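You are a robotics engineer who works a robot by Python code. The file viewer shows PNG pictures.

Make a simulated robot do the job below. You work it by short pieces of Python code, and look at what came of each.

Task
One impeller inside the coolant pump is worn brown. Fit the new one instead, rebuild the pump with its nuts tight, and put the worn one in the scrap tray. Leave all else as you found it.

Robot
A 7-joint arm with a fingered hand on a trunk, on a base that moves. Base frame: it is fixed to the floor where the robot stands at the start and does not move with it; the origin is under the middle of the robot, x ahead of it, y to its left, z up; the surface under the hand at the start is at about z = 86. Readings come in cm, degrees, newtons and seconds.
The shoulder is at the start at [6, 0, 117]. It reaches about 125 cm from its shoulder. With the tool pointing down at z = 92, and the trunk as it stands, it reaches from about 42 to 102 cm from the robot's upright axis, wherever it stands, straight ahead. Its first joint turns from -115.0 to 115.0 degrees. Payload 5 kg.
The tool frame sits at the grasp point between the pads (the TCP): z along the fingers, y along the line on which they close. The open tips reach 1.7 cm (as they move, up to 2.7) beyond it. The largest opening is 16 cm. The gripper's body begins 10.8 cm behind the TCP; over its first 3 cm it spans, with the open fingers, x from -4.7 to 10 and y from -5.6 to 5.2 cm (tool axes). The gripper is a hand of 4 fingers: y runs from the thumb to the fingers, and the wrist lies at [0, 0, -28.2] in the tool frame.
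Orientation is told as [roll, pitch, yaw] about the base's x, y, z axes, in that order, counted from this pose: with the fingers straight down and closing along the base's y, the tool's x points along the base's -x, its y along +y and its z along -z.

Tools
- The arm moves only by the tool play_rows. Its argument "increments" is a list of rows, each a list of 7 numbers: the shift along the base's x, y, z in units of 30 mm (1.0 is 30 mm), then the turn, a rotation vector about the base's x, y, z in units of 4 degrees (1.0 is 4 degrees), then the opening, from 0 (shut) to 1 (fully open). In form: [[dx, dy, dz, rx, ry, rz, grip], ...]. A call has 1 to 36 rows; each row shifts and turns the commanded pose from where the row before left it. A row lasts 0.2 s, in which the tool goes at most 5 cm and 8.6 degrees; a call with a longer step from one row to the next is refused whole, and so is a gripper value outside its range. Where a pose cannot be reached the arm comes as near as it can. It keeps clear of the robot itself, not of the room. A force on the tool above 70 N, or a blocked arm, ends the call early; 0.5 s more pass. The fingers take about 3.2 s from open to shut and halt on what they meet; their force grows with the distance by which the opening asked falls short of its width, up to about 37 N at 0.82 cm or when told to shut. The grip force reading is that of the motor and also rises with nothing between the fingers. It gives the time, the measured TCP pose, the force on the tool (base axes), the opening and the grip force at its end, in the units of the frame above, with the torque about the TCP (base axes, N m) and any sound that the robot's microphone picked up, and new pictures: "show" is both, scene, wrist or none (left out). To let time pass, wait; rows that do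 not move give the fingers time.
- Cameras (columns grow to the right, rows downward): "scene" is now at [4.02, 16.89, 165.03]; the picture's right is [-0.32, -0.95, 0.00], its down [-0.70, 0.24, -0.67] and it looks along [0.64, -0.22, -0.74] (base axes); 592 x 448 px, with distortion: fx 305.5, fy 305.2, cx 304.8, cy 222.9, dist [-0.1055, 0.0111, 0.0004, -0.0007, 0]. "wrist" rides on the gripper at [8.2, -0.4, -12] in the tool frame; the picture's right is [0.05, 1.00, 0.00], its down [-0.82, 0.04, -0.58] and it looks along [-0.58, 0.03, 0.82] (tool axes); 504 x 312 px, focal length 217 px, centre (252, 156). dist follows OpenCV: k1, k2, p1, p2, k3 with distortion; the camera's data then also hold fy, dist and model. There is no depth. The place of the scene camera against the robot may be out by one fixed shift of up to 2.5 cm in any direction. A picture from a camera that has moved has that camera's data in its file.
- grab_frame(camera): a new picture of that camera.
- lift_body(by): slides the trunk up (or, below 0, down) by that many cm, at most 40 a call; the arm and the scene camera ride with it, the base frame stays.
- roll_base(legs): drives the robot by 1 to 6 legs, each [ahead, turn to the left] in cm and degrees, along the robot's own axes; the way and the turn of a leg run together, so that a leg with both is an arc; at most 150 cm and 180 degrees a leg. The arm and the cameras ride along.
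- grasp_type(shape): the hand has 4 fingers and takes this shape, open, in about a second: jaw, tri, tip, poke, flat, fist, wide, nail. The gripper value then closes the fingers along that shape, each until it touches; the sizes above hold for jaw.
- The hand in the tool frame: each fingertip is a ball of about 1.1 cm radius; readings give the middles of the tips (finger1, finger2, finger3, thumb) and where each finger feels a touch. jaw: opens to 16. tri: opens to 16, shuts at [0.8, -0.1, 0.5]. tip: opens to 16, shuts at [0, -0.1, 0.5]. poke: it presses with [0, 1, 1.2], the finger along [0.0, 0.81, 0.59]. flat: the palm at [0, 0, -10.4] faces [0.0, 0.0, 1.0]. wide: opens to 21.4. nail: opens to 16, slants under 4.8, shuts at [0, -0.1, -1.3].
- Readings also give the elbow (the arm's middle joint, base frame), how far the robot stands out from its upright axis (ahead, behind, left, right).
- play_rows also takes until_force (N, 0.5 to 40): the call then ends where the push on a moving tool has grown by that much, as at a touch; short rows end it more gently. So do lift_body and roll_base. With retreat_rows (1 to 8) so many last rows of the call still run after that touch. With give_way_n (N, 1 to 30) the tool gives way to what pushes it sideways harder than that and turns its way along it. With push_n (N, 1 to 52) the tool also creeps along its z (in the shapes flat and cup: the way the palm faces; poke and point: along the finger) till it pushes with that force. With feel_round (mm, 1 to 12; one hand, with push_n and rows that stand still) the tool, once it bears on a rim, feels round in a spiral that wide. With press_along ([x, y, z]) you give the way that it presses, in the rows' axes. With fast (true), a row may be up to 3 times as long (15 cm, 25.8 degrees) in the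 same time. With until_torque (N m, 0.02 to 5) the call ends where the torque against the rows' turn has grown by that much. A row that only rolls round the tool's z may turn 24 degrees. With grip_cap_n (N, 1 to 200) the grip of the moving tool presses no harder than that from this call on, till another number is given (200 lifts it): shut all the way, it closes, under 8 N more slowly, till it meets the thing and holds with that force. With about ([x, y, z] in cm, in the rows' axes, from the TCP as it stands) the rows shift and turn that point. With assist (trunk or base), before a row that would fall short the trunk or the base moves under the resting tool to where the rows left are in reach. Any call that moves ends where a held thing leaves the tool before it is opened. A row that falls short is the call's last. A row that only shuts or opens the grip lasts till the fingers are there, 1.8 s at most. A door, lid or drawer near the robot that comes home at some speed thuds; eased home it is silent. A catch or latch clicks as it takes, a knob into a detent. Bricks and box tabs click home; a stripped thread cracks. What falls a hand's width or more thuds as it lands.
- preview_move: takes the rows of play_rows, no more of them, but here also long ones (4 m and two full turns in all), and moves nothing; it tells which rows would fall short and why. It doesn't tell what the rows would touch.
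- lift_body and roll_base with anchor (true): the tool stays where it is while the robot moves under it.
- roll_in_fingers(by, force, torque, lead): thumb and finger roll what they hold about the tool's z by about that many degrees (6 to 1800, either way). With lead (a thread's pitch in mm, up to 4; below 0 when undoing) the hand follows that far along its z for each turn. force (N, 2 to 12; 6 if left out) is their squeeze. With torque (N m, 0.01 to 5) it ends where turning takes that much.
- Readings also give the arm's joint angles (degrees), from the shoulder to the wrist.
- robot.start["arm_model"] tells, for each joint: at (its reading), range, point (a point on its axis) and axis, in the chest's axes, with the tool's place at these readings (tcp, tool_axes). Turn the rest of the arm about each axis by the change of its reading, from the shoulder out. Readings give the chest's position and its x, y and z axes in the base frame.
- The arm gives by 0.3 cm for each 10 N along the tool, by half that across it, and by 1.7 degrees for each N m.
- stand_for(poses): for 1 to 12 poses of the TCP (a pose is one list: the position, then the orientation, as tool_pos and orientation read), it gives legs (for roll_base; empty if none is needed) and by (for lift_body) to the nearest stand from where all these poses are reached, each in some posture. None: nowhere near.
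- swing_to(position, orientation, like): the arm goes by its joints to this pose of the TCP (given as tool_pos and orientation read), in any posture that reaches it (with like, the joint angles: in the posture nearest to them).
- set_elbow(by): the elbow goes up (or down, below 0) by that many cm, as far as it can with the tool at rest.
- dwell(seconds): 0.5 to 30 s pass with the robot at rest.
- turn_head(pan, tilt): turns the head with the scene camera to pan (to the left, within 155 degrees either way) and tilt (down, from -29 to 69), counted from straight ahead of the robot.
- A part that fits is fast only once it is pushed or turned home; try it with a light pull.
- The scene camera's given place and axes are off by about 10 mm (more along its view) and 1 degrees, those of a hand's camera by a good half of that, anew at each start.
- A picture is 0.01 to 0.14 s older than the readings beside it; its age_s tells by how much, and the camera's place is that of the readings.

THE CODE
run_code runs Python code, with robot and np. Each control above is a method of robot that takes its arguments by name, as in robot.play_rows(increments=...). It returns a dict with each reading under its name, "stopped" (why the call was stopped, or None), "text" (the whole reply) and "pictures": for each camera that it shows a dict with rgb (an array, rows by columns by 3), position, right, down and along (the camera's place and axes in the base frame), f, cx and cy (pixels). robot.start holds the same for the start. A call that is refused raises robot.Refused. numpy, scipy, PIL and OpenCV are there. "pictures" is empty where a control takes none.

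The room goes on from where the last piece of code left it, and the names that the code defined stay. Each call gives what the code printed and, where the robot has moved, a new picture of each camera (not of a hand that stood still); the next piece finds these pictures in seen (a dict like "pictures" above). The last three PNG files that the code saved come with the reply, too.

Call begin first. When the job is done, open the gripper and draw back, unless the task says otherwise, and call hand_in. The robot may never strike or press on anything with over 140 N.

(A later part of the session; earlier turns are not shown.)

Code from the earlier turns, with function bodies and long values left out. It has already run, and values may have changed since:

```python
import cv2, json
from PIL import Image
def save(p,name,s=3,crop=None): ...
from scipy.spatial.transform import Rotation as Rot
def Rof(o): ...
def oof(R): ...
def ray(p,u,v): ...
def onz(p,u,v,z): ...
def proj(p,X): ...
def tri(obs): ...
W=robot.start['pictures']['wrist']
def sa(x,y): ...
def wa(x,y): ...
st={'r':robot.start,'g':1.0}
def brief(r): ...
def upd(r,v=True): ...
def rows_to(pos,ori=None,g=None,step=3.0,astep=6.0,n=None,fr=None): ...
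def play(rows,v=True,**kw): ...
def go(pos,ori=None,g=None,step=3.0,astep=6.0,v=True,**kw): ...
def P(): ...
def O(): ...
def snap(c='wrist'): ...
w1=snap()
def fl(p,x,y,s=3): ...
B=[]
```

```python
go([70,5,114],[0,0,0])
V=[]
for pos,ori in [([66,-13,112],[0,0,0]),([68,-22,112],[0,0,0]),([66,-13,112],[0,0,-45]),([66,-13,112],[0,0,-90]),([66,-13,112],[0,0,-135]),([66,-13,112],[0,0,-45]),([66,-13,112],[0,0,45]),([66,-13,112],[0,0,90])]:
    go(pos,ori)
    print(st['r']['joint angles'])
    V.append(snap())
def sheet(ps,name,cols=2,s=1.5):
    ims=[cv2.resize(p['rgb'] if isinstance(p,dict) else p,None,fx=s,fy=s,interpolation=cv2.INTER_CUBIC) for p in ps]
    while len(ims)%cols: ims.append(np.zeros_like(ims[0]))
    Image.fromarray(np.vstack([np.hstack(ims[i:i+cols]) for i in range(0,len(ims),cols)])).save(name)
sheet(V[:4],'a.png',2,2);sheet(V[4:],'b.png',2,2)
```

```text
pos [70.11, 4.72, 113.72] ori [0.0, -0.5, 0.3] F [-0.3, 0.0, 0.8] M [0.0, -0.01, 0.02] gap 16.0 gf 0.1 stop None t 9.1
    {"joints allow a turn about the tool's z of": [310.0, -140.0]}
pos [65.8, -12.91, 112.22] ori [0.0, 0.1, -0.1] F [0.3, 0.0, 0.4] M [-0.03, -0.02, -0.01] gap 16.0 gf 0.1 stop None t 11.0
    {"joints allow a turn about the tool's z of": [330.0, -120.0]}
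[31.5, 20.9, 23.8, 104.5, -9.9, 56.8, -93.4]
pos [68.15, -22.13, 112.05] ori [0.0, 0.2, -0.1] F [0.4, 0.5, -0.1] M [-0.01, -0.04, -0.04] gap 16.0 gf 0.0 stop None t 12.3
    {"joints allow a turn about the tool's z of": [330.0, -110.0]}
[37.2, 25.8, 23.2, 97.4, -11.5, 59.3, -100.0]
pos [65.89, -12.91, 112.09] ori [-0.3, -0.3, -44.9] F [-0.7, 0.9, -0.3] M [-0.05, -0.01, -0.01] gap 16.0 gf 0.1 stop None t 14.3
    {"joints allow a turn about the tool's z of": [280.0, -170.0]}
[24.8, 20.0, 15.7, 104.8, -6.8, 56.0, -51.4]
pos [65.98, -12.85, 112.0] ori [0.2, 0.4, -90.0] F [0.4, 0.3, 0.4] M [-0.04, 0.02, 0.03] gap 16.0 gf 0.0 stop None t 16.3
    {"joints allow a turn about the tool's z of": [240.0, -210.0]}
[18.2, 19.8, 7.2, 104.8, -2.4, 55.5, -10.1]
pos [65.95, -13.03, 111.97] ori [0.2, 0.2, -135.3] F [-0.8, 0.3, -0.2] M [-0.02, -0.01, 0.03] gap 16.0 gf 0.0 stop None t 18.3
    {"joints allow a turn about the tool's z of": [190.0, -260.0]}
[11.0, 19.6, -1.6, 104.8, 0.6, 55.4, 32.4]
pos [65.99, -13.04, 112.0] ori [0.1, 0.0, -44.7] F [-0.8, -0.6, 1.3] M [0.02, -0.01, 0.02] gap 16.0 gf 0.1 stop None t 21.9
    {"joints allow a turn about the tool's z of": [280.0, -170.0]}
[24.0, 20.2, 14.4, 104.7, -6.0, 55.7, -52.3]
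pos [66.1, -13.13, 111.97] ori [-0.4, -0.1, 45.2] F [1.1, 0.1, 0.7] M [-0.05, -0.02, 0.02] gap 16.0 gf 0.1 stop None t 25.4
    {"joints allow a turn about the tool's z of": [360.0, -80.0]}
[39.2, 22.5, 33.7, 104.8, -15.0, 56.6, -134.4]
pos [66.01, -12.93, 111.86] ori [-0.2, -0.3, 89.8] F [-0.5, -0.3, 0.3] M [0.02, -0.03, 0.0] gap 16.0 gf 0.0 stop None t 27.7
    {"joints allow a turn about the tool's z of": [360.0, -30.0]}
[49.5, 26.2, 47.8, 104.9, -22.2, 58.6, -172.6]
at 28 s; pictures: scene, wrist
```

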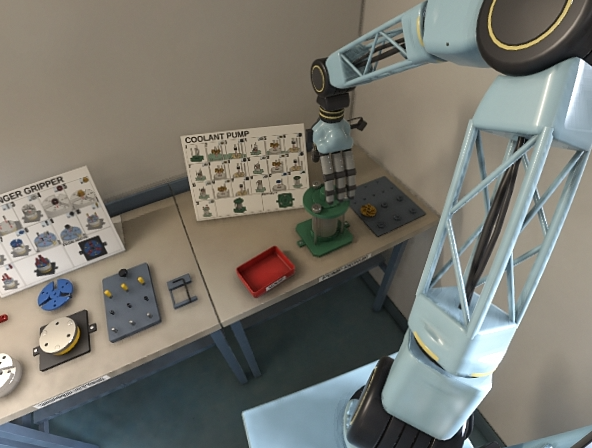

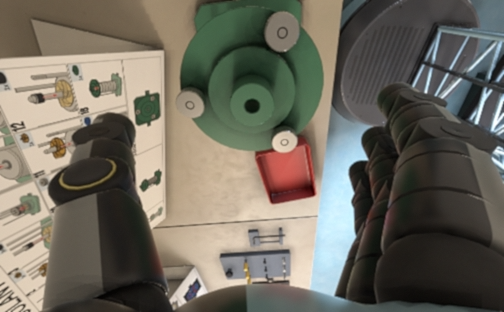

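View /workdir/runs/start0/a.png

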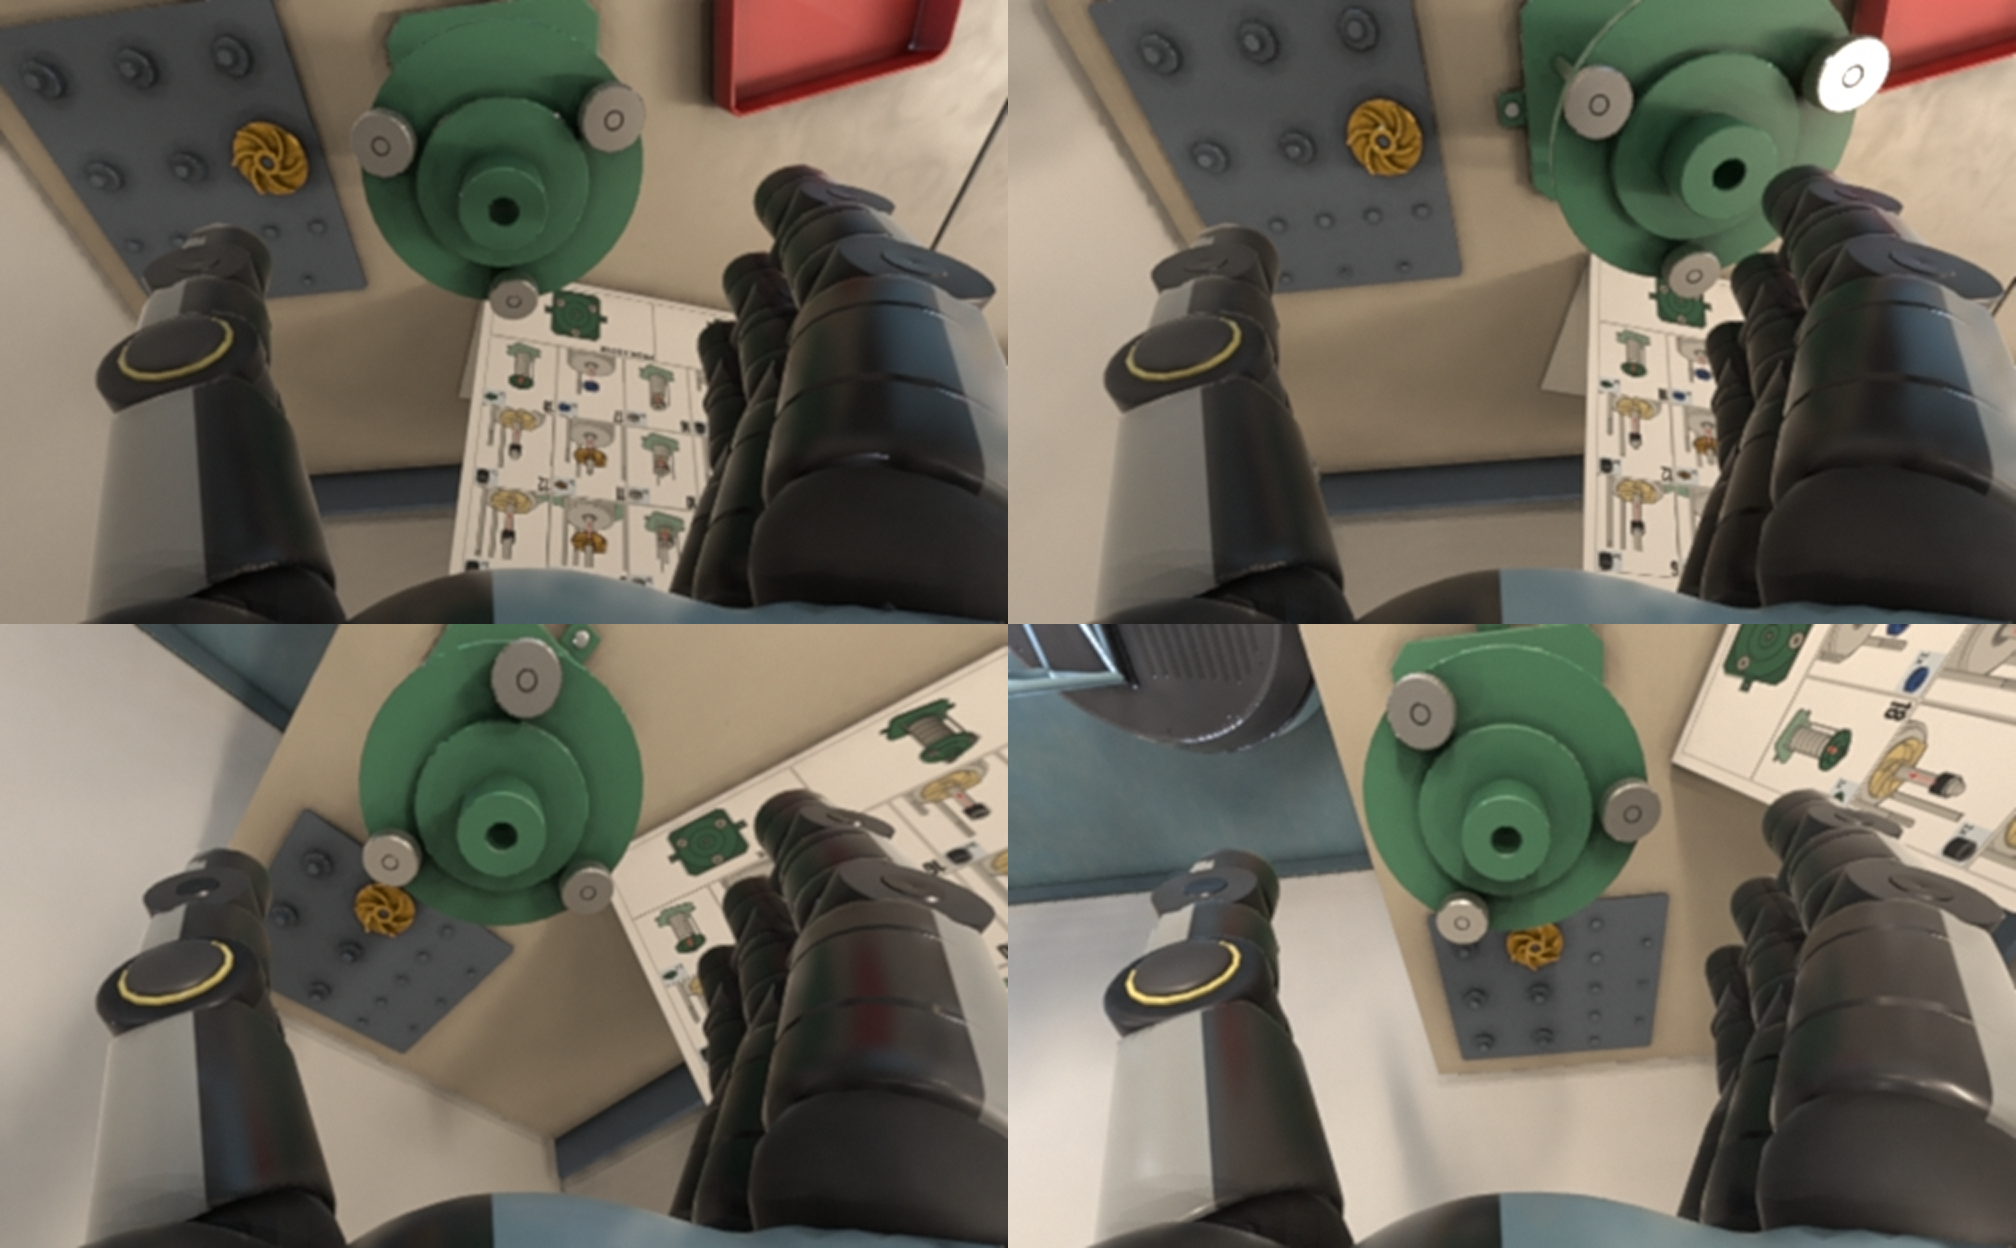

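View /workdir/runs/start0/b.png

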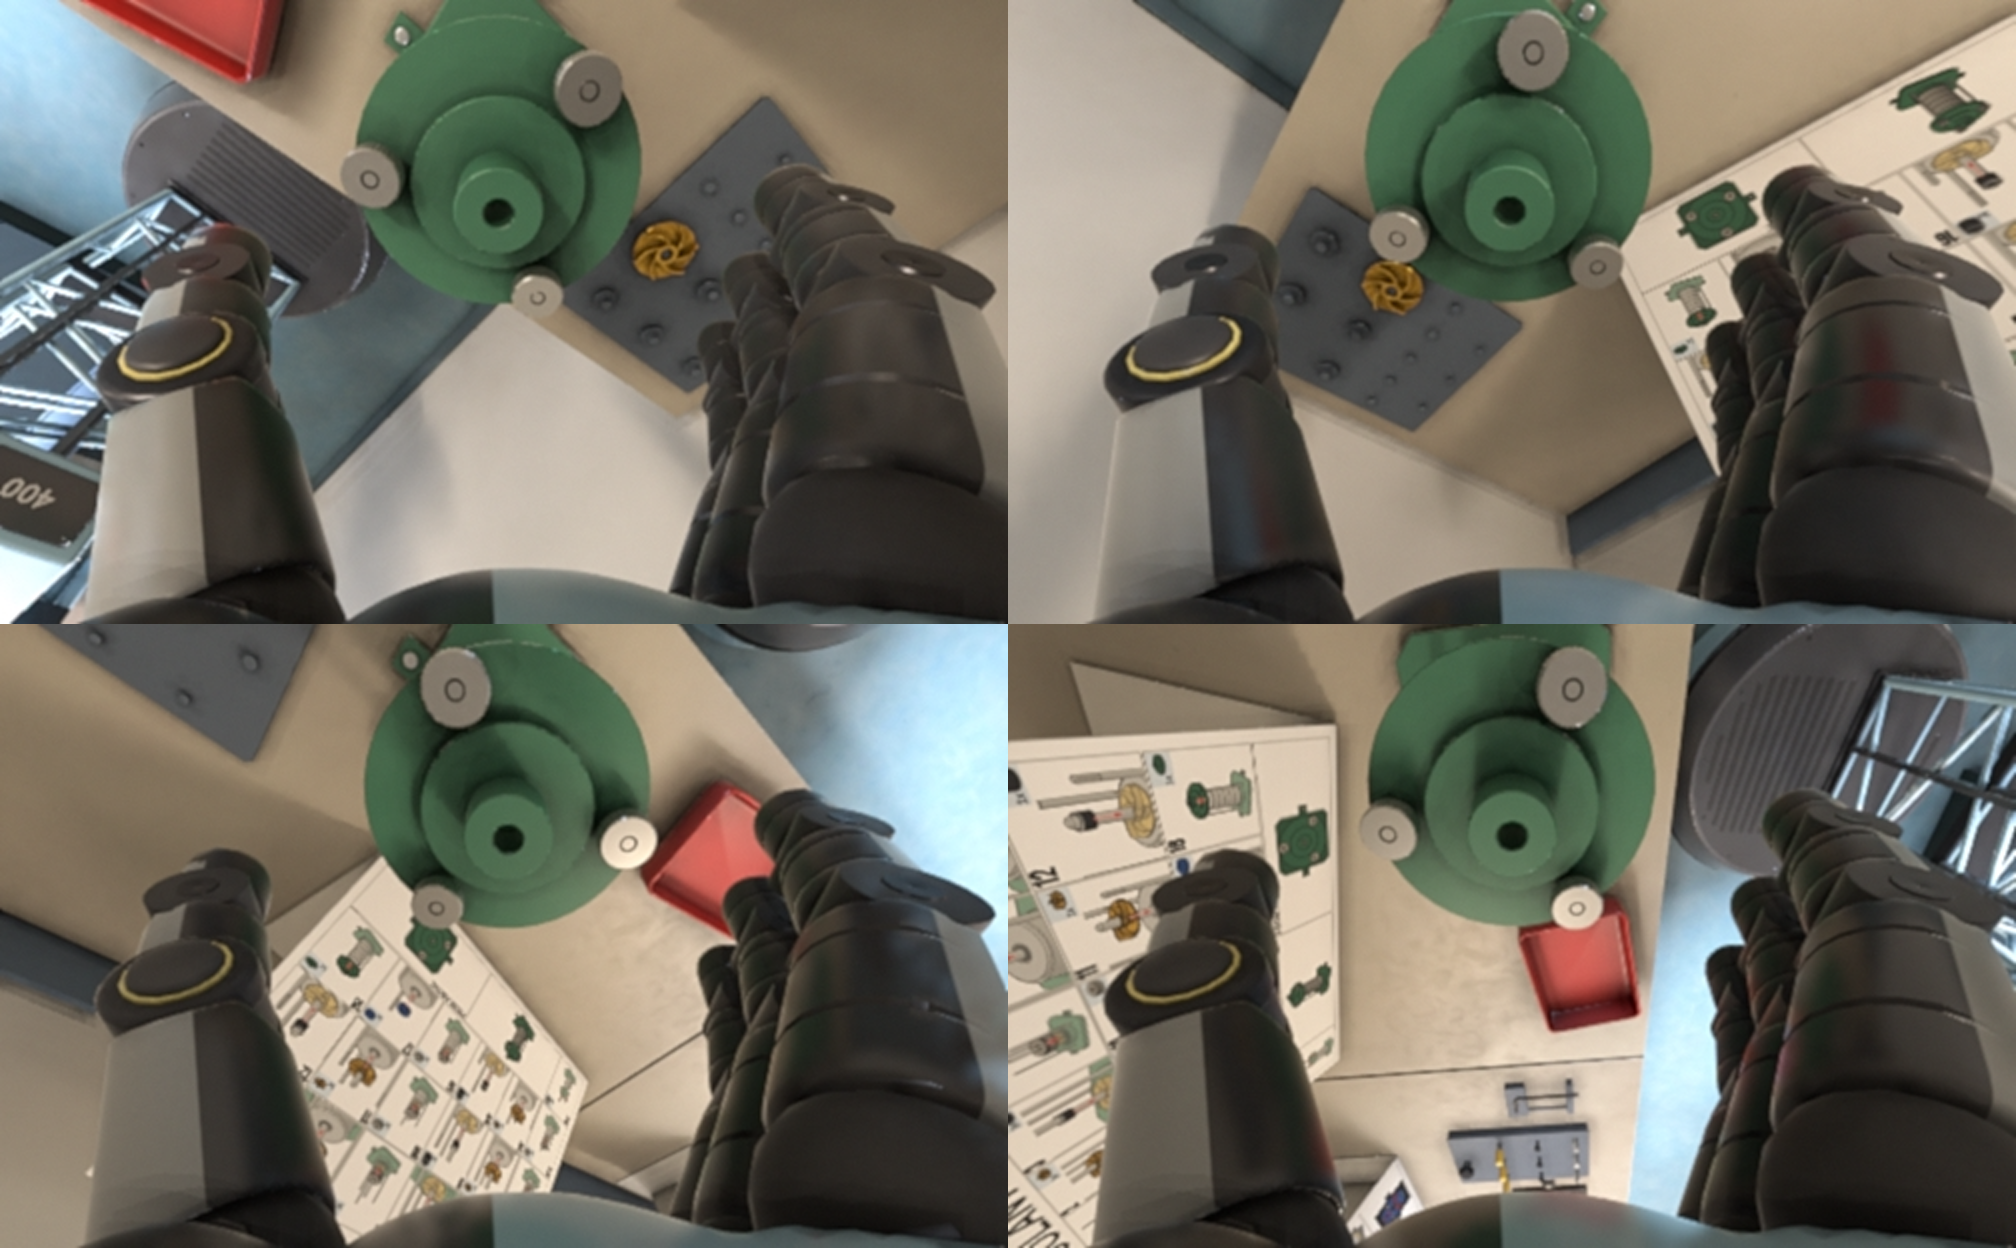

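```python
from scipy.optimize import least_squares
W['tp']=np.array(robot.start['tool_pos']);W['to']=np.array(robot.start['orientation'])
for p in [W]+V:
    R=Rof(p['to']); print(R.T@(p['position']-p['tp']),(R.T@p['along']).round(4).tolist(),(R.T@p['right']).round(4).tolist(),p['f'])
raw=[[(503,211),(614,119),(381,146),(514,300),(267,162)],
[(1729,174),(1853,75),(1599,104),(1694,275),(1384,142)],
[(502,835),(527,680),(390,862),(588,891),(384,914)],
[(1505,838),(1420,713),(1462,923),(1632,813),(1535,947)],
[(498,212),(369,179),(538,298),(589,90),(665,256)],
[(1509,210),(1533,52),(1398,238),(1597,267),(1392,291)],
[(508,838),(628,843),(455,689),(436,907)],
[(1512,835),(1577,908),(1573,689),(1387,833)]]
OBS=[]
for p,l in zip(V,raw):
    for j,(x,y) in enumerate(l): OBS.append((p,j,((x%1008)+.5)/2-.5,((y%624)+.5)/2-.5))
for j,(x,y) in enumerate([(744,338),(879,226),(591,256),(758,449),(430,262)]): OBS.append((W,j,(x+.5)/3-.5,(y+.5)/3-.5))
def corr(p,c):
    C=np.stack([p['right'],p['down'],p['along']],1)
    C2=C@Rot.from_rotvec(c[3:6],degrees=True).as_matrix()
    q=dict(p); q['position']=p['position']+C@c[:3]; q['right'],q['down'],q['along']=C2.T; q['f']=p['f']*(1+c[6]/100)
    return q
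X0=np.array([tri([(p,u,v) for p,k,u,v in OBS if k==j])[0] for j in range(5)]);print(X0)
def res(x):
    c=x[:7];X=x[7:].reshape(-1,3)
    return np.concatenate([proj(corr(p,c),X[j])[0]-[u,v] for p,j,u,v in OBS]+[c[:3]/0.5,c[3:6]/0.6,c[6:]/0.5])
s=least_squares(res,np.r_[np.zeros(7),X0.ravel()])
print(s.x[:7],s.x[7:].reshape(-1,3),np.std(s.fun),np.std(res(np.r_[np.zeros(7),X0.ravel()])))
print(np.sqrt(np.diag(np.linalg.inv(s.jac.T@s.jac))))
print(s.fun[:-7].reshape(-1,2).round(1).tolist())
print(st['r']['elbow'])
```

```text
[  8.21  -0.39 -12.14] [-0.5752, 0.0307, 0.8174] [0.0494, 0.9988, -0.0027] 217.1
[  8.11  -0.47 -12.09] [-0.5764, 0.0309, 0.8166] [0.0512, 0.9987, -0.0017] 217.1
[  8.29  -0.35 -12.1 ] [-0.5775, 0.031, 0.8158] [0.051, 0.9987, -0.0018] 217.1
[  8.27  -0.42 -12.1 ] [-0.5767, 0.0318, 0.8164] [0.0524, 0.9987, -0.0018] 217.1
[  8.21  -0.46 -11.89] [-0.5756, 0.0293, 0.8172] [0.0506, 0.9987, -0.0002] 217.1
[  8.18  -0.39 -12.  ] [-0.5784, 0.0307, 0.8152] [0.0536, 0.9986, 0.0005] 217.1
[  8.28  -0.52 -11.93] [-0.5778, 0.0277, 0.8157] [0.0502, 0.9987, 0.0016] 217.1
[  8.14  -0.32 -11.91] [-0.5762, 0.0292, 0.8168] [0.0509, 0.9987, 0.0001] 217.1
[  8.19  -0.42 -12.08] [-0.5765, 0.0288, 0.8165] [0.0502, 0.9987, 0.0003] 217.1
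[[ 65.77 -12.89 104.32]
 [ 61.77  -7.91 102.51]
 [ 63.44 -18.89 102.64]
 [ 72.14 -11.98 102.46]
 [ 69.65 -33.08  85.71]]
[-0.06  0.63  0.49  0.02  0.68 -0.16 -0.02] [[ 65.87 -12.89 105.89]
 [ 62.14  -8.34 104.27]
 [ 63.79 -18.45 104.26]
 [ 71.72 -12.01 104.2 ]
 [ 69.81 -31.65  88.35]] 0.6586388127373709 1.944370667141655
[0.08 0.31 0.41 0.35 0.23 0.23 0.47 0.03 0.03 0.51 0.04 0.05 0.51 0.04
 0.04 0.52 0.05 0.04 0.52 0.13 0.26 0.76]
[[-0.6, -0.5], [-0.9, -0.2], [-1.1, -0.7], [-1.1, -0.1], [-0.2, -0.4], [-0.5, -0.4], [-0.3, 0.1], [0.3, 0.0], [-0.3, -0.3], [0.4, -0.9], [-0.7, 0.2], [-1.4, -0.1], [0.1, 0.4], [-0.3, 0.2], [0.2, 0.2], [0.9, 1.1], [0.3, 0.3], [0.4, 0.5], [0.8, 0.8], [0.2, 1.2], [-1.0, -0.6], [-0.5, -0.3], [-0.6, -0.9], [-0.8, -0.7], [0.3, -0.8], [1.7, 0.2], [1.8, 0.1], [0.9, 0.3], [1.2, 0.3], [0.1, 0.3], [-0.3, -0.4], [0.2, -0.1], [-0.5, -1.0], [-0.6, -0.4], [0.4, 1.2], [0.4, 0.9], [0.1, 1.0], [1.0, 0.8], [0.0, -0.5], [0.2, -0.3], [0.4, -0.1], [0.1, -0.5], [0.4, -0.1]]
[24.33, -16.61, 160.38]
at 28 s; pictures: none, as the robot has not moved
```

```python
go([64,-13,114],[0,0,0])
V2=[]
for pos,ori in [([60,-13,112],[0,20,0]),([58,-13,111],[0,-25,0]),([64,-13,114],[22,0,0]),([64,-13,114],[-22,0,0]),([66,-33,114],[0,10,0]),([67,-34,100],[0,10,0])]:
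    go(pos,ori)
    V2.append(snap())
sheet(V2[:4],'a.png',2,1.5);save(V2[4],'b.png',3);save(V2[5],'c.png',3)
```

```text
pos [64.05, -12.86, 114.09] ori [0.2, 0.2, -0.2] F [0.1, 0.3, 0.4] M [0.03, -0.01, 0.01] gap 16.0 gf 0.2 stop None t 31.2
    {"joints allow a turn about the tool's z of": [280.0, -130.0]}
pos [59.97, -13.1, 111.94] ori [0.3, 20.1, 0.2] F [0.1, -0.1, 0.0] M [0.03, 0.01, -0.01] gap 16.0 gf 0.1 stop None t 32.4
    {"joints allow a turn about the tool's z of": [330.0, -120.0]}
pos [57.96, -13.07, 110.99] ori [-0.2, -25.0, 0.1] F [-0.1, 0.4, 0.1] M [0.02, -0.02, -0.02] gap 16.0 gf 0.2 stop None t 34.5
    {"joints allow a turn about the tool's z of": [290.0, -130.0]}
pos [63.91, -13.14, 113.87] ori [22.1, 0.0, 0.0] F [0.3, 0.6, -0.3] M [0.03, 0.0, -0.02] gap 16.0 gf 0.1 stop None t 36.3
    {"joints allow a turn about the tool's z of": [300.0, -130.0]}
pos [63.98, -12.73, 114.26] ori [-22.1, -0.1, -0.4] F [-0.5, -0.5, 0.5] M [0.07, -0.02, 0.0] gap 16.0 gf 0.0 stop None t 38.4
    {"joints allow a turn about the tool's z of": [250.0, -110.0]}
pos [65.98, -32.99, 113.79] ori [0.0, 9.7, 0.3] F [0.2, 0.6, -0.5] M [-0.05, -0.01, 0.0] gap 16.0 gf 0.2 stop None t 40.4
    {"joints allow a turn about the tool's z of": [340.0, -100.0]}
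pos [67.18, -34.14, 99.98] ori [0.2, 10.1, -0.2] F [0.4, -0.1, 0.5] M [-0.02, 0.03, 0.0] gap 16.0 gf 0.1 stop None t 41.9
    {"joints allow a turn about the tool's z of": [330.0, -90.0]}
at 42 s; pictures: scene, wrist, a.png, b.png, c.png
```

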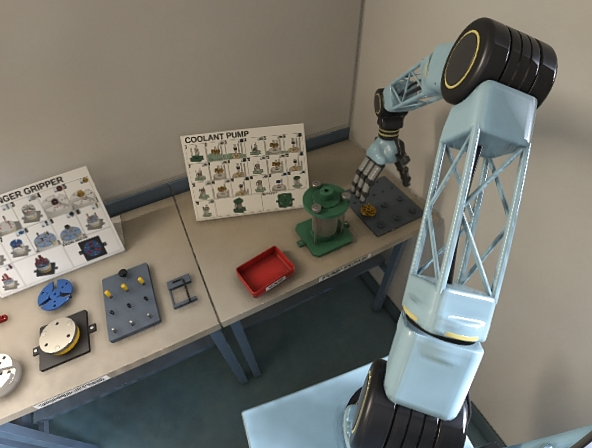

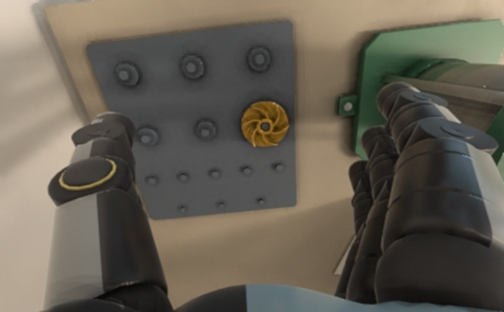

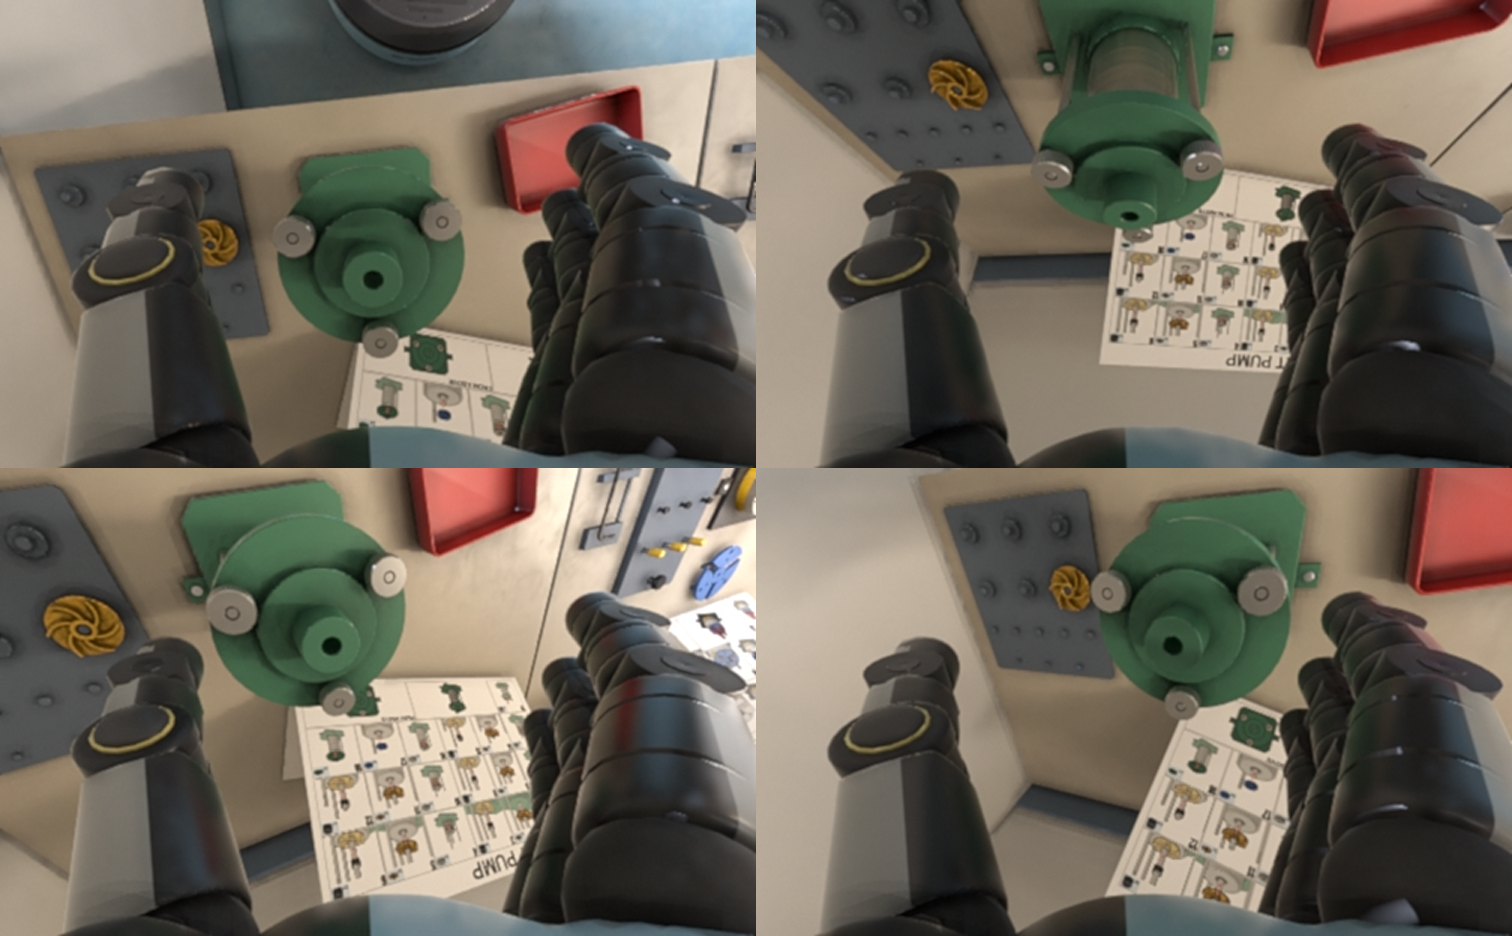

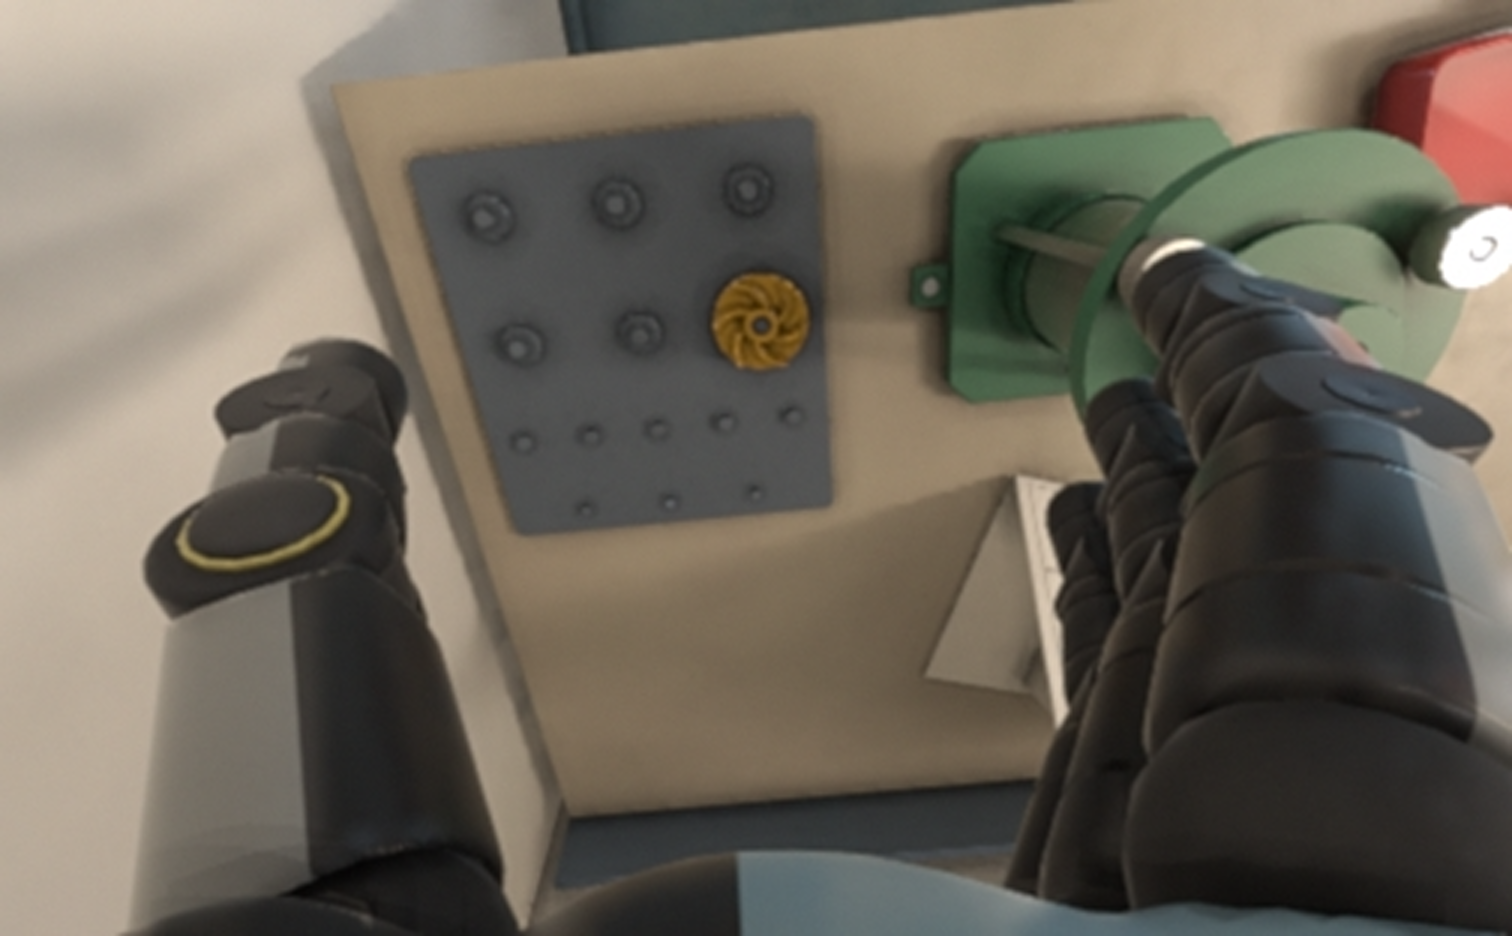

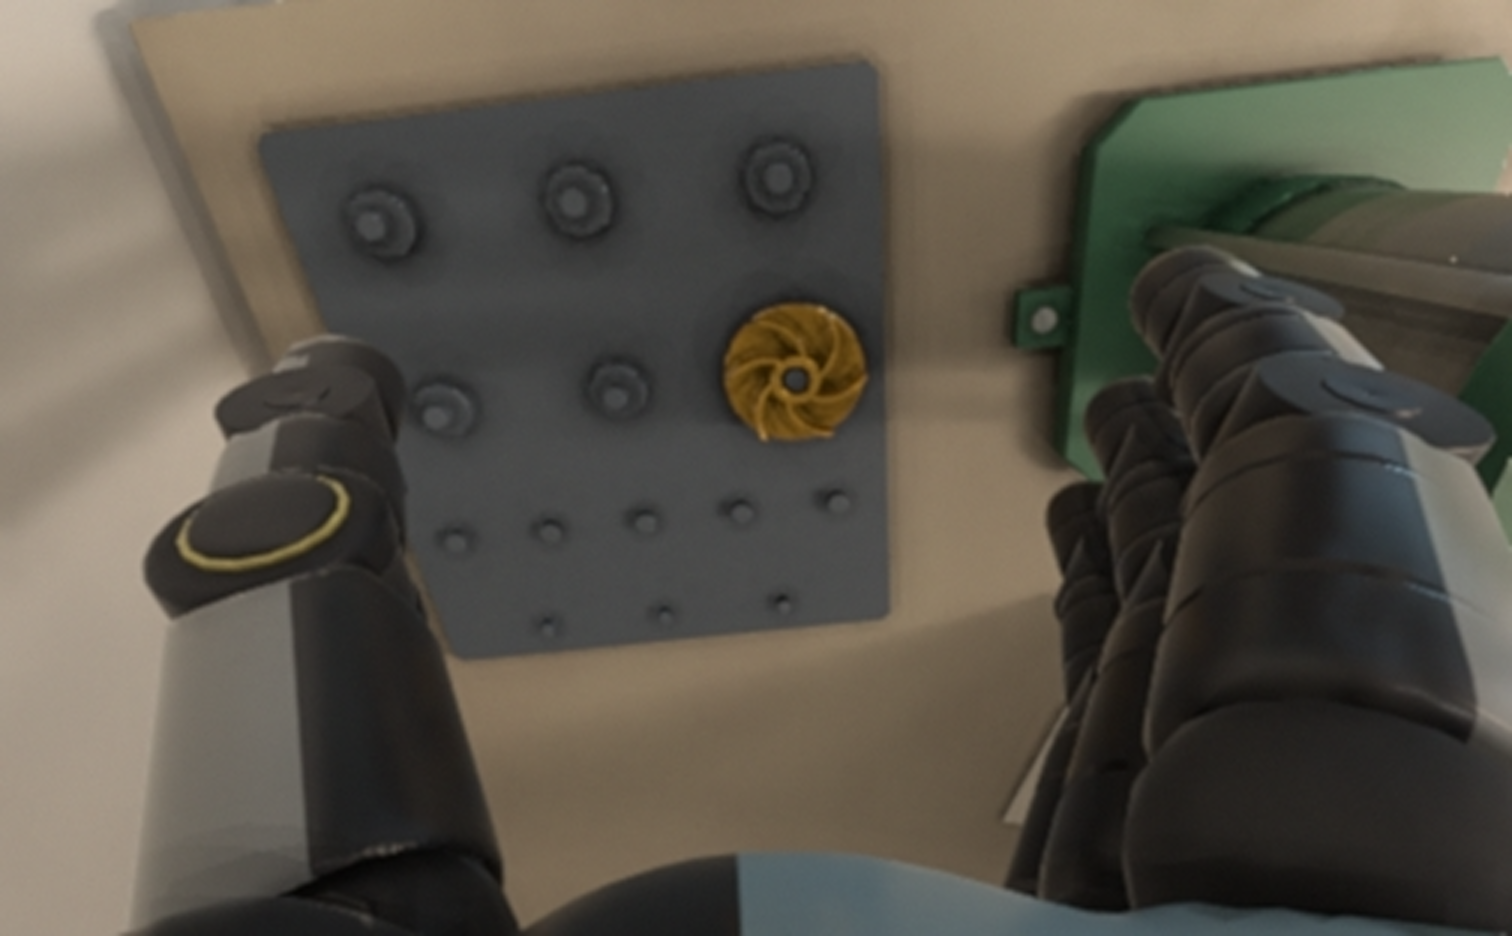

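```python
names=['hole','L','R','F','imp','bR','bL','A1','A2','A3','B2','B3','C1','C2','C3','C4','C5','D1','D2','D3']
def add(p,s,**k):
    for n,(x,y) in k.items(): OBS.append((p,names.index(n),((x%(504*s))+.5)/s-.5,((y%(312*s))+.5)/s-.5))
add(V2[0],1.5,hole=(373,280),L=(442,222),R=(293,238),F=(380,343),imp=(213,243))
add(V2[1],1.5,hole=(1130,216),L=(1202,166),R=(1051,174),imp=(956,90),bR=(1049,66),bL=(1222,49))
add(V2[2],1.5,hole=(331,646),L=(389,577),R=(232,613),F=(338,702),imp=(85,630),bR=(197,590))
add(V2[3],1.5,hole=(1172,645),L=(1261,593),R=(1107,593),F=(1181,706),imp=(1068,591),bL=(1309,576))
add(V2[4],3,L=(1483,248),imp=(761,325),bR=(931,287),A1=(747,190),A2=(617,204),A3=(484,217),B2=(638,335),B3=(517,348),C1=(792,415),C2=(723,423),C3=(657,429),C4=(591,435),C5=(523,442),D1=(755,493),D2=(670,502),D3=(585,510))
add(V2[5],3,imp=(796,379),bR=(1044,320),A1=(778,178),A2=(573,203),A3=(371,225),B2=(616,397),B3=(434,415),C1=(838,501),C2=(741,512),C3=(646,521),C4=(551,532),C5=(455,542),D1=(784,604),D2=(666,616),D3=(547,628))
add(V[1],2,bR=(1512,109),A1=(1356,27),A2=(1253,41),A3=(1154,52),B2=(1293,148),B3=(1204,159),C1=(1422,211),C2=(1373,216),C3=(1325,220),C4=(1277,225),D1=(1404,267),D2=(1345,272),D3=(1286,277))
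add(V[0],2,A1=(226,56),A2=(130,67),A3=(35,78),B2=(181,170),B3=(97,179),C1=(317,227),C2=(270,232),D1=(308,279))
add(V[3],2,C1=(1597,924),C2=(1596,957),C3=(1596,987),C4=(1596,1015),C5=(1595,1039),D1=(1646,941),D2=(1642,984),D3=(1639,1021))
add(V[6],2,bR=(410,660),D1=(184,697),C1=(252,662))
add(V[4],2,bL=(402,35));add(V[2],2,bL=(581,638));add(V[5],2,bL=(1587,12))
views=[W]+V+V2
vid={id(p):i for i,p in enumerate(views)}
X0=np.array([tri([(p,u,v) for p,k,u,v in OBS if k==j])[0] for j in range(len(names))])
nP=len(names)
def res(x):
    c=x[:7];X=x[7:7+3*nP].reshape(-1,3);E=x[7+3*nP:].reshape(-1,6)
    qs=[corr(p,c+np.r_[e,0]) for p,e in zip(views,E)]
    return np.concatenate([(proj(qs[vid[id(p)]],X[j])[0]-[u,v])/0.35 for p,j,u,v in OBS]+[c[:3]/0.6,c[3:6]/0.6,c[6:]/0.5,(E[:,:3]/0.06).ravel(),(E[:,3:]/0.12).ravel()])
s=least_squares(res,np.r_[np.zeros(7),X0.ravel(),np.zeros(6*len(views))])
sd=np.sqrt(np.diag(np.linalg.inv(s.jac.T@s.jac)))
CAL=s.x[:7];print(CAL,sd[:7],np.std(s.fun[:2*len(OBS)])*.35)
PT={n:x for n,x in zip(names,s.x[7:7+3*nP].reshape(-1,3))}
for i,n in enumerate(names): print(n,PT[n],sd[7+3*i:10+3*i])
print(s.x[7+3*nP:].reshape(-1,6))
```

```text
[ 0.    0.95 -0.11 -0.12  0.37  0.4  -0.49] [0.04 0.07 0.11 0.1  0.1  0.12 0.3 ] 0.25556752232481245
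hole [ 65.88 -12.9  106.44] [0.03 0.03 0.1 ]
L [ 62.16  -8.25 104.77] [0.03 0.04 0.1 ]
R [ 63.7  -18.5  104.77] [0.03 0.03 0.1 ]
F [ 71.82 -12.06 104.73] [0.04 0.03 0.11]
imp [ 69.71 -31.98  88.55] [0.06 0.06 0.15]
bR [ 67.19 -21.81  87.25] [0.05 0.05 0.15]
bL [64.57 -4.   86.91] [0.06 0.06 0.18]
A1 [ 62.27 -33.14  88.12] [0.06 0.07 0.17]
A2 [ 63.41 -40.57  87.99] [0.07 0.1  0.2 ]
A3 [ 64.49 -48.18  87.69] [0.09 0.16 0.23]
B2 [ 70.71 -39.37  88.41] [0.08 0.09 0.2 ]
B3 [ 71.95 -47.    88.03] [0.1  0.15 0.22]
C1 [ 75.93 -29.56  87.27] [0.07 0.07 0.17]
C2 [ 76.65 -34.09  87.23] [0.09 0.08 0.18]
C3 [ 77.35 -38.54  87.06] [0.1  0.1  0.21]
C4 [ 78.   -43.    87.15] [0.12 0.12 0.22]
C5 [ 78.83 -47.67  86.84] [0.14 0.15 0.25]
D1 [ 81.78 -31.75  87.26] [0.1  0.08 0.18]
D2 [ 82.64 -37.64  87.34] [0.12 0.1  0.2 ]
D3 [ 83.59 -43.66  87.26] [0.14 0.13 0.22]
[[ 0.01 -0.03  0.01  0.03  0.06 -0.01]
 [-0.09 -0.05  0.01 -0.02  0.03  0.01]
 [-0.08 -0.08  0.09  0.1   0.   -0.07]
 [-0.07  0.01  0.02  0.01  0.1  -0.13]
 [ 0.05  0.03 -0.06 -0.12  0.03  0.07]
 [-0.05 -0.04  0.03  0.11  0.07 -0.13]
 [ 0.09  0.02 -0.03 -0.04  0.05  0.12]
 [-0.03 -0.01 -0.07  0.07 -0.06  0.02]
 [ 0.01  0.04  0.03 -0.06  0.05 -0.04]
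 [ 0.04  0.04 -0.01 -0.16 -0.11 -0.17]
 [-0.03  0.07 -0.01  0.03  0.06  0.06]
 [ 0.06  0.04 -0.1  -0.03 -0.2  -0.02]
 [ 0.1   0.05  0.04 -0.04  0.06  0.11]
 [ 0.   -0.01  0.1   0.05 -0.08 -0.01]
 [-0.01 -0.07 -0.06  0.07 -0.04  0.2 ]]
at 42 s; pictures: none, as the robot has not moved
```

```python
PC=np.array([65.89,-12.93])
def cp(p): return corr(p,CAL)
def ortho(p,c,z,half=5,n=500,grid=1.0,circ=(),gain=1.0):
    # plan view: up = +x, left = +y
    q=cp(p)
    t=(np.arange(n)+.5)/n*2*half-half
    Y,X=np.meshgrid(c[1]-t,c[0]-t)
    uv=proj(q,np.stack([X.ravel(),Y.ravel(),np.full(n*n,z)],1)).astype(np.float32).reshape(n,n,2)
    im=cv2.remap(p['rgb'],uv[...,0],uv[...,1],cv2.INTER_CUBIC)
    im=np.clip(im.astype(float)*gain,0,255).astype(np.uint8)
    k=n/2/half
    if grid:
        for a in np.arange(-int(half/grid),int(half/grid)+1)*grid:
            for b in np.arange(-int(half/grid),int(half/grid)+1)*grid:
                cv2.circle(im,(int(n/2+a*k),int(n/2+b*k)),1 if (a or b) else 3,(255,0,0) if (a or b) else (0,255,255),-1)
    for r in circ: cv2.circle(im,(int(n/2*16),int(n/2*16)),int(r*k*16),(0,255,255),1,cv2.LINE_AA,4)
    return im
def draw(p,cs,s=4,crop=None,gain=1.0):
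    q=cp(p); im=cv2.resize(p['rgb'],None,fx=s,fy=s,interpolation=cv2.INTER_CUBIC)
    im=np.clip(im.astype(float)*gain,0,255).astype(np.uint8)
    a=np.linspace(0,2*np.pi,48,endpoint=False)
    for (x,y,z,r) in cs:
        uv=(proj(q,np.stack([x+r*np.cos(a),y+r*np.sin(a),np.full(48,z)],1))+.5)*s-.5
        for u,v in uv: cv2.circle(im,(int(round(u)),int(round(v))),1,(255,0,0),-1)
    if crop: im=im[crop[1]*s:crop[3]*s,crop[0]*s:crop[2]*s]
    return im
def put(ims,name,cols=3):
    ims=list(ims)
    while len(ims)%cols: ims.append(np.zeros_like(ims[0]))
    Image.fromarray(np.vstack([np.hstack(ims[i:i+cols]) for i in range(0,len(ims),cols)])).save(name)
put([ortho(V[2],PT['L'],104.77,2.5),ortho(V[7],PT['R'],104.77,2.5),ortho(V[2],PC,106.44,2.5),ortho(V2[5],PT['imp'],88.5,4),ortho(V2[5],PT['A1'],88.1,4,gain=2),ortho(V2[5],PT['B2'],88.4,4,gain=2)],'a.png')
save(V2[1],'b.png',8,(170,0,330,165))
```

```text
at 42 s; pictures: a.png, b.png
```

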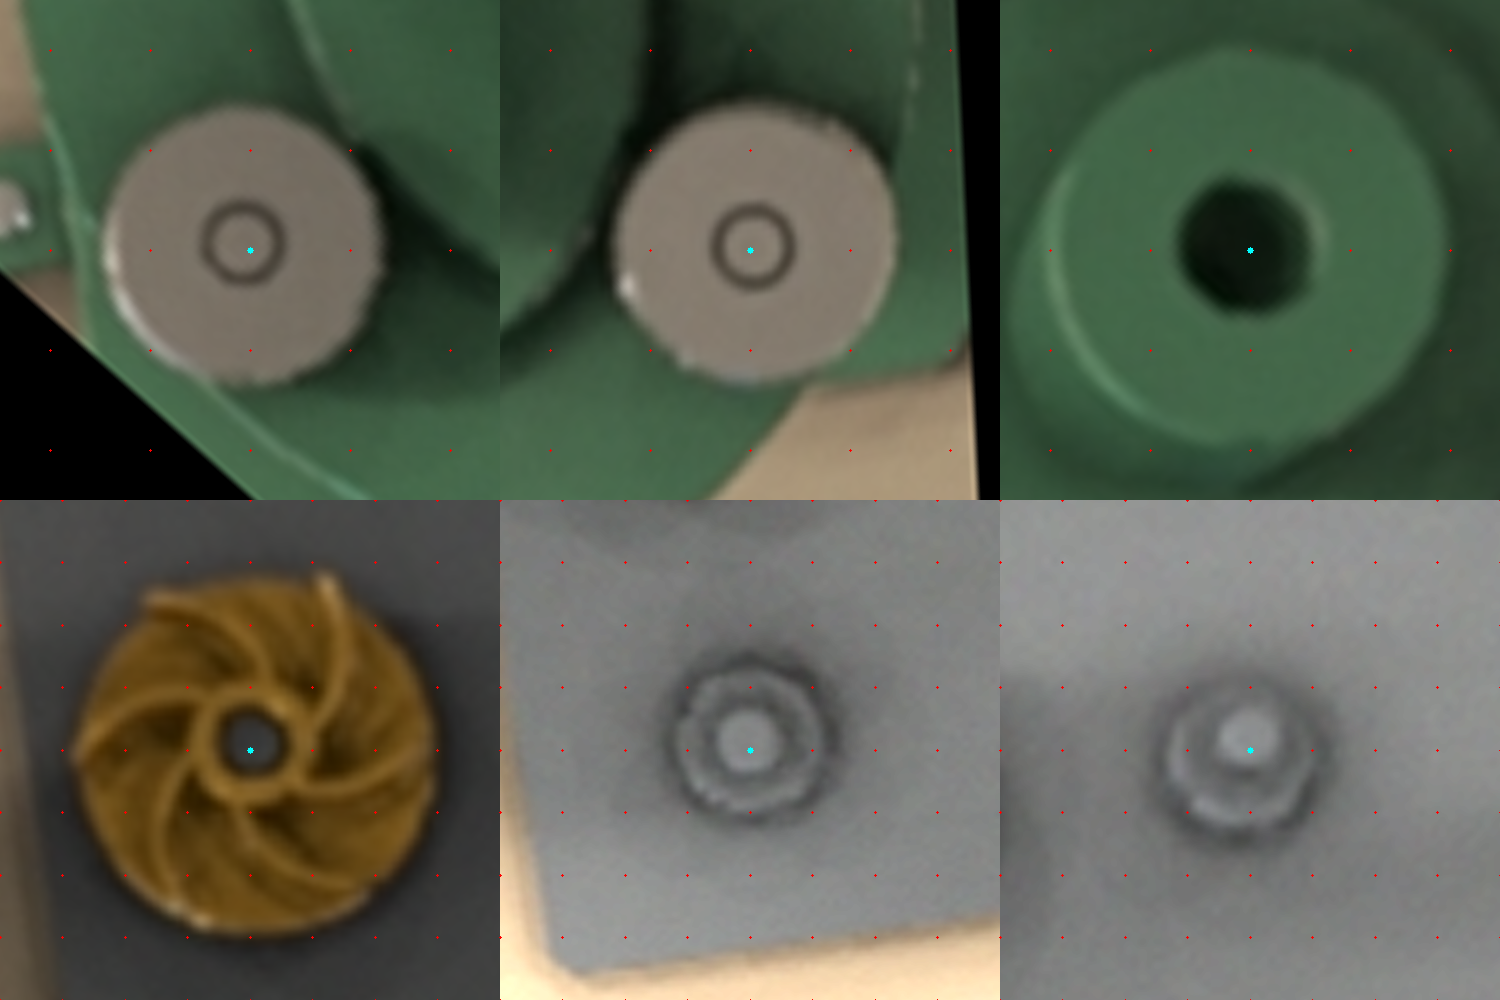

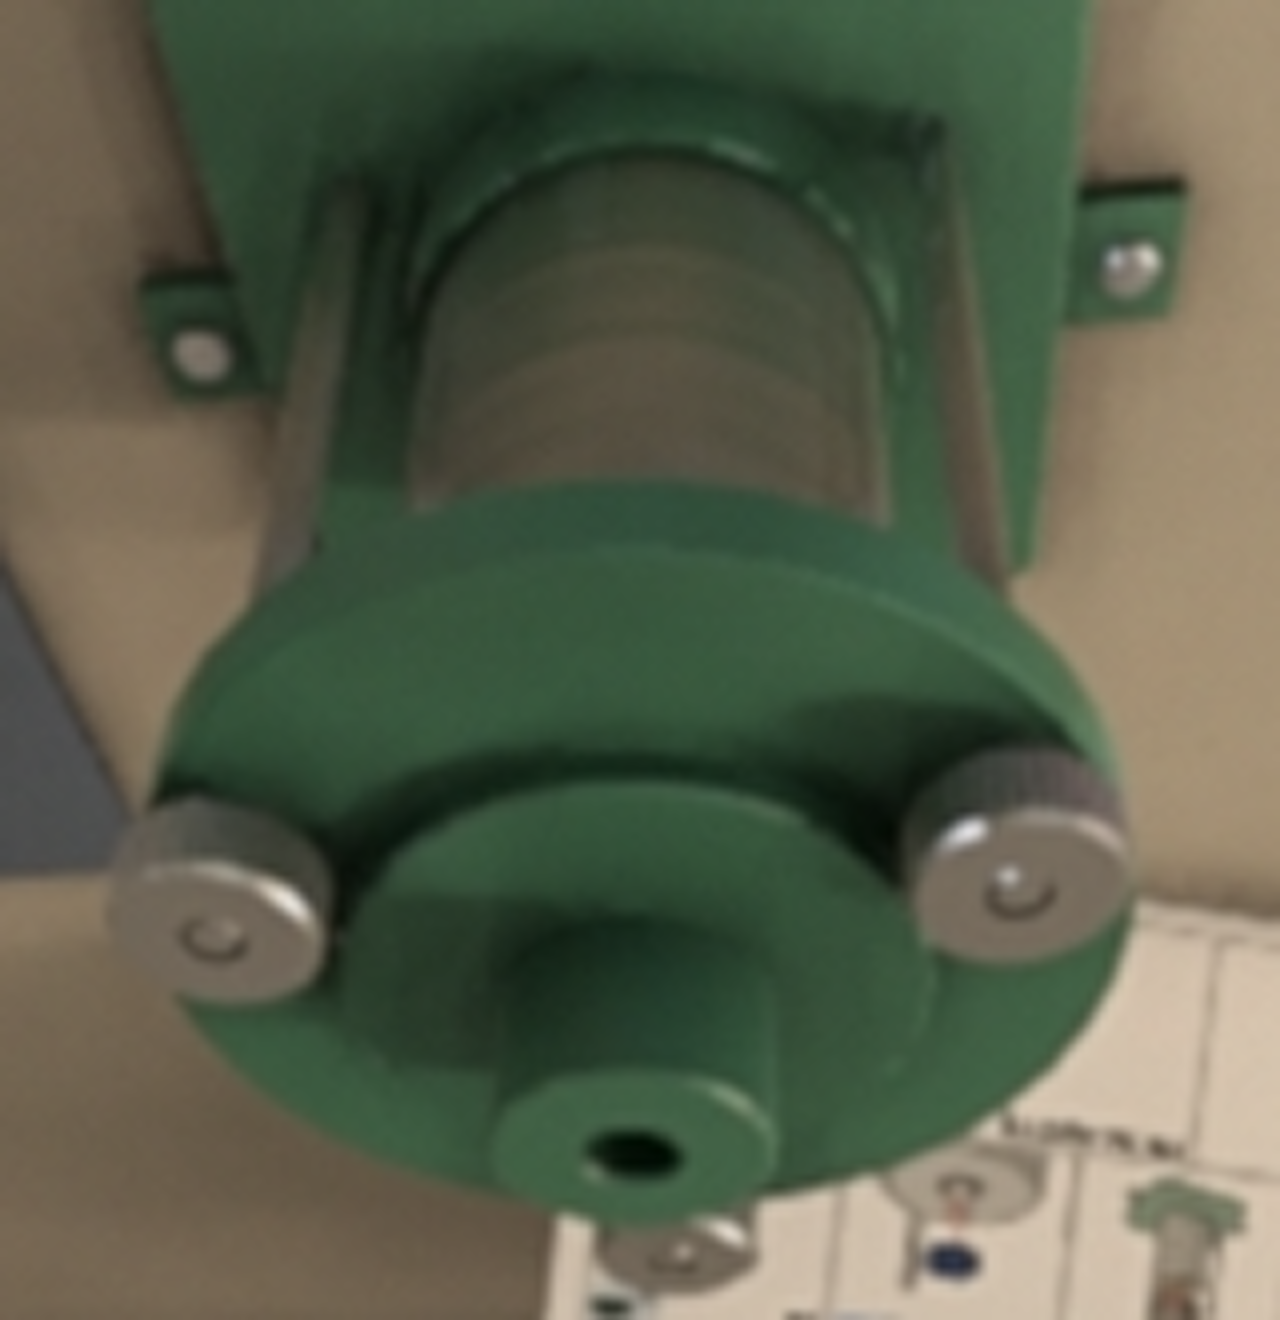

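```python
go([66,-34,115],[0,0,0])
go([66,0,115],[0,0,-60])
go([66,-1,110],[0,-50,-90])
go([66,-2,102],[0,-52,-90])
sv=snap()
go([66,-2,97],[0,-45,-90])
sv2=snap()
def vert(p,c,half=8,zr=(85,109),k=50,grid=1.0,gain=1.0):
    q=cp(p); d=np.r_[c[:2]-q['position'][:2],0]; d/=np.linalg.norm(d); e=np.cross(d,[0,0,1])
    s_=(np.arange(int(2*half*k))+.5)/k-half; z=zr[1]-(np.arange(int((zr[1]-zr[0])*k))+.5)/k
    Sg,Z=np.meshgrid(s_,z)
    X=np.stack([c[0]+Sg*e[0],c[1]+Sg*e[1],Z],-1)
    uv=proj(q,X.reshape(-1,3)).astype(np.float32).reshape(*Sg.shape,2)
    im=cv2.remap(p['rgb'],uv[...,0],uv[...,1],cv2.INTER_CUBIC)
    im=np.clip(im.astype(float)*gain,0,255).astype(np.uint8)
    for zz in np.arange(np.ceil(zr[0]),zr[1],grid):
        y=int((zr[1]-zz)*k)
        cv2.putText(im,'%g'%zz,(2,y+4),cv2.FONT_HERSHEY_SIMPLEX,0.45,(255,255,0),1)
        for a in np.arange(-int(half),int(half)+1): cv2.circle(im,(int((a+half)*k),y),1 if a else 2,(255,0,0) if a else (0,255,255),-1)
    return im
put([vert(sv,PC,k=45,gain=1.3),vert(sv2,PC,k=45,gain=1.3)],'a.png',2)
```

```text
pos [65.99, -34.1, 115.13] ori [-0.1, 0.2, 0.2] F [-0.5, -0.4, -0.3] M [-0.02, -0.01, 0.0] gap 16.0 gf 0.1 stop None t 43.7
    {"joints allow a turn about the tool's z of": [340.0, -100.0]}
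pos [65.81, -0.03, 115.04] ori [-0.1, -0.1, -60.0] F [0.2, -0.6, 0.0] M [0.0, 0.05, -0.01] gap 16.0 gf 0.0 stop None t 46.7
    {"joints allow a turn about the tool's z of": [210.0, -200.0]}
pos [66.0, -0.94, 110.01] ori [0.6, -49.8, -90.6] F [-0.2, -0.7, -0.8] M [0.01, -0.03, 0.01] gap 16.0 gf 0.1 stop None t 49.2
    {"joints allow a turn about the tool's z of": [130.0, -230.0]}
pos [66.03, -1.93, 101.9] ori [-0.8, -52.4, -89.2] F [-0.2, -0.6, -0.3] M [0.01, -0.02, 0.02] gap 16.0 gf 0.0 stop None t 50.3
    {"joints allow a turn about the tool's z of": [200.0, -240.0]}
pos [66.03, -1.95, 97.01] ori [0.0, -45.0, -89.9] F [-0.8, -0.1, -0.3] M [-0.04, -0.03, -0.02] gap 16.0 gf 0.0 stop None t 51.2
    {"joints allow a turn about the tool's z of": [210.0, -240.0]}
at 51 s; pictures: scene, wrist, a.png
```

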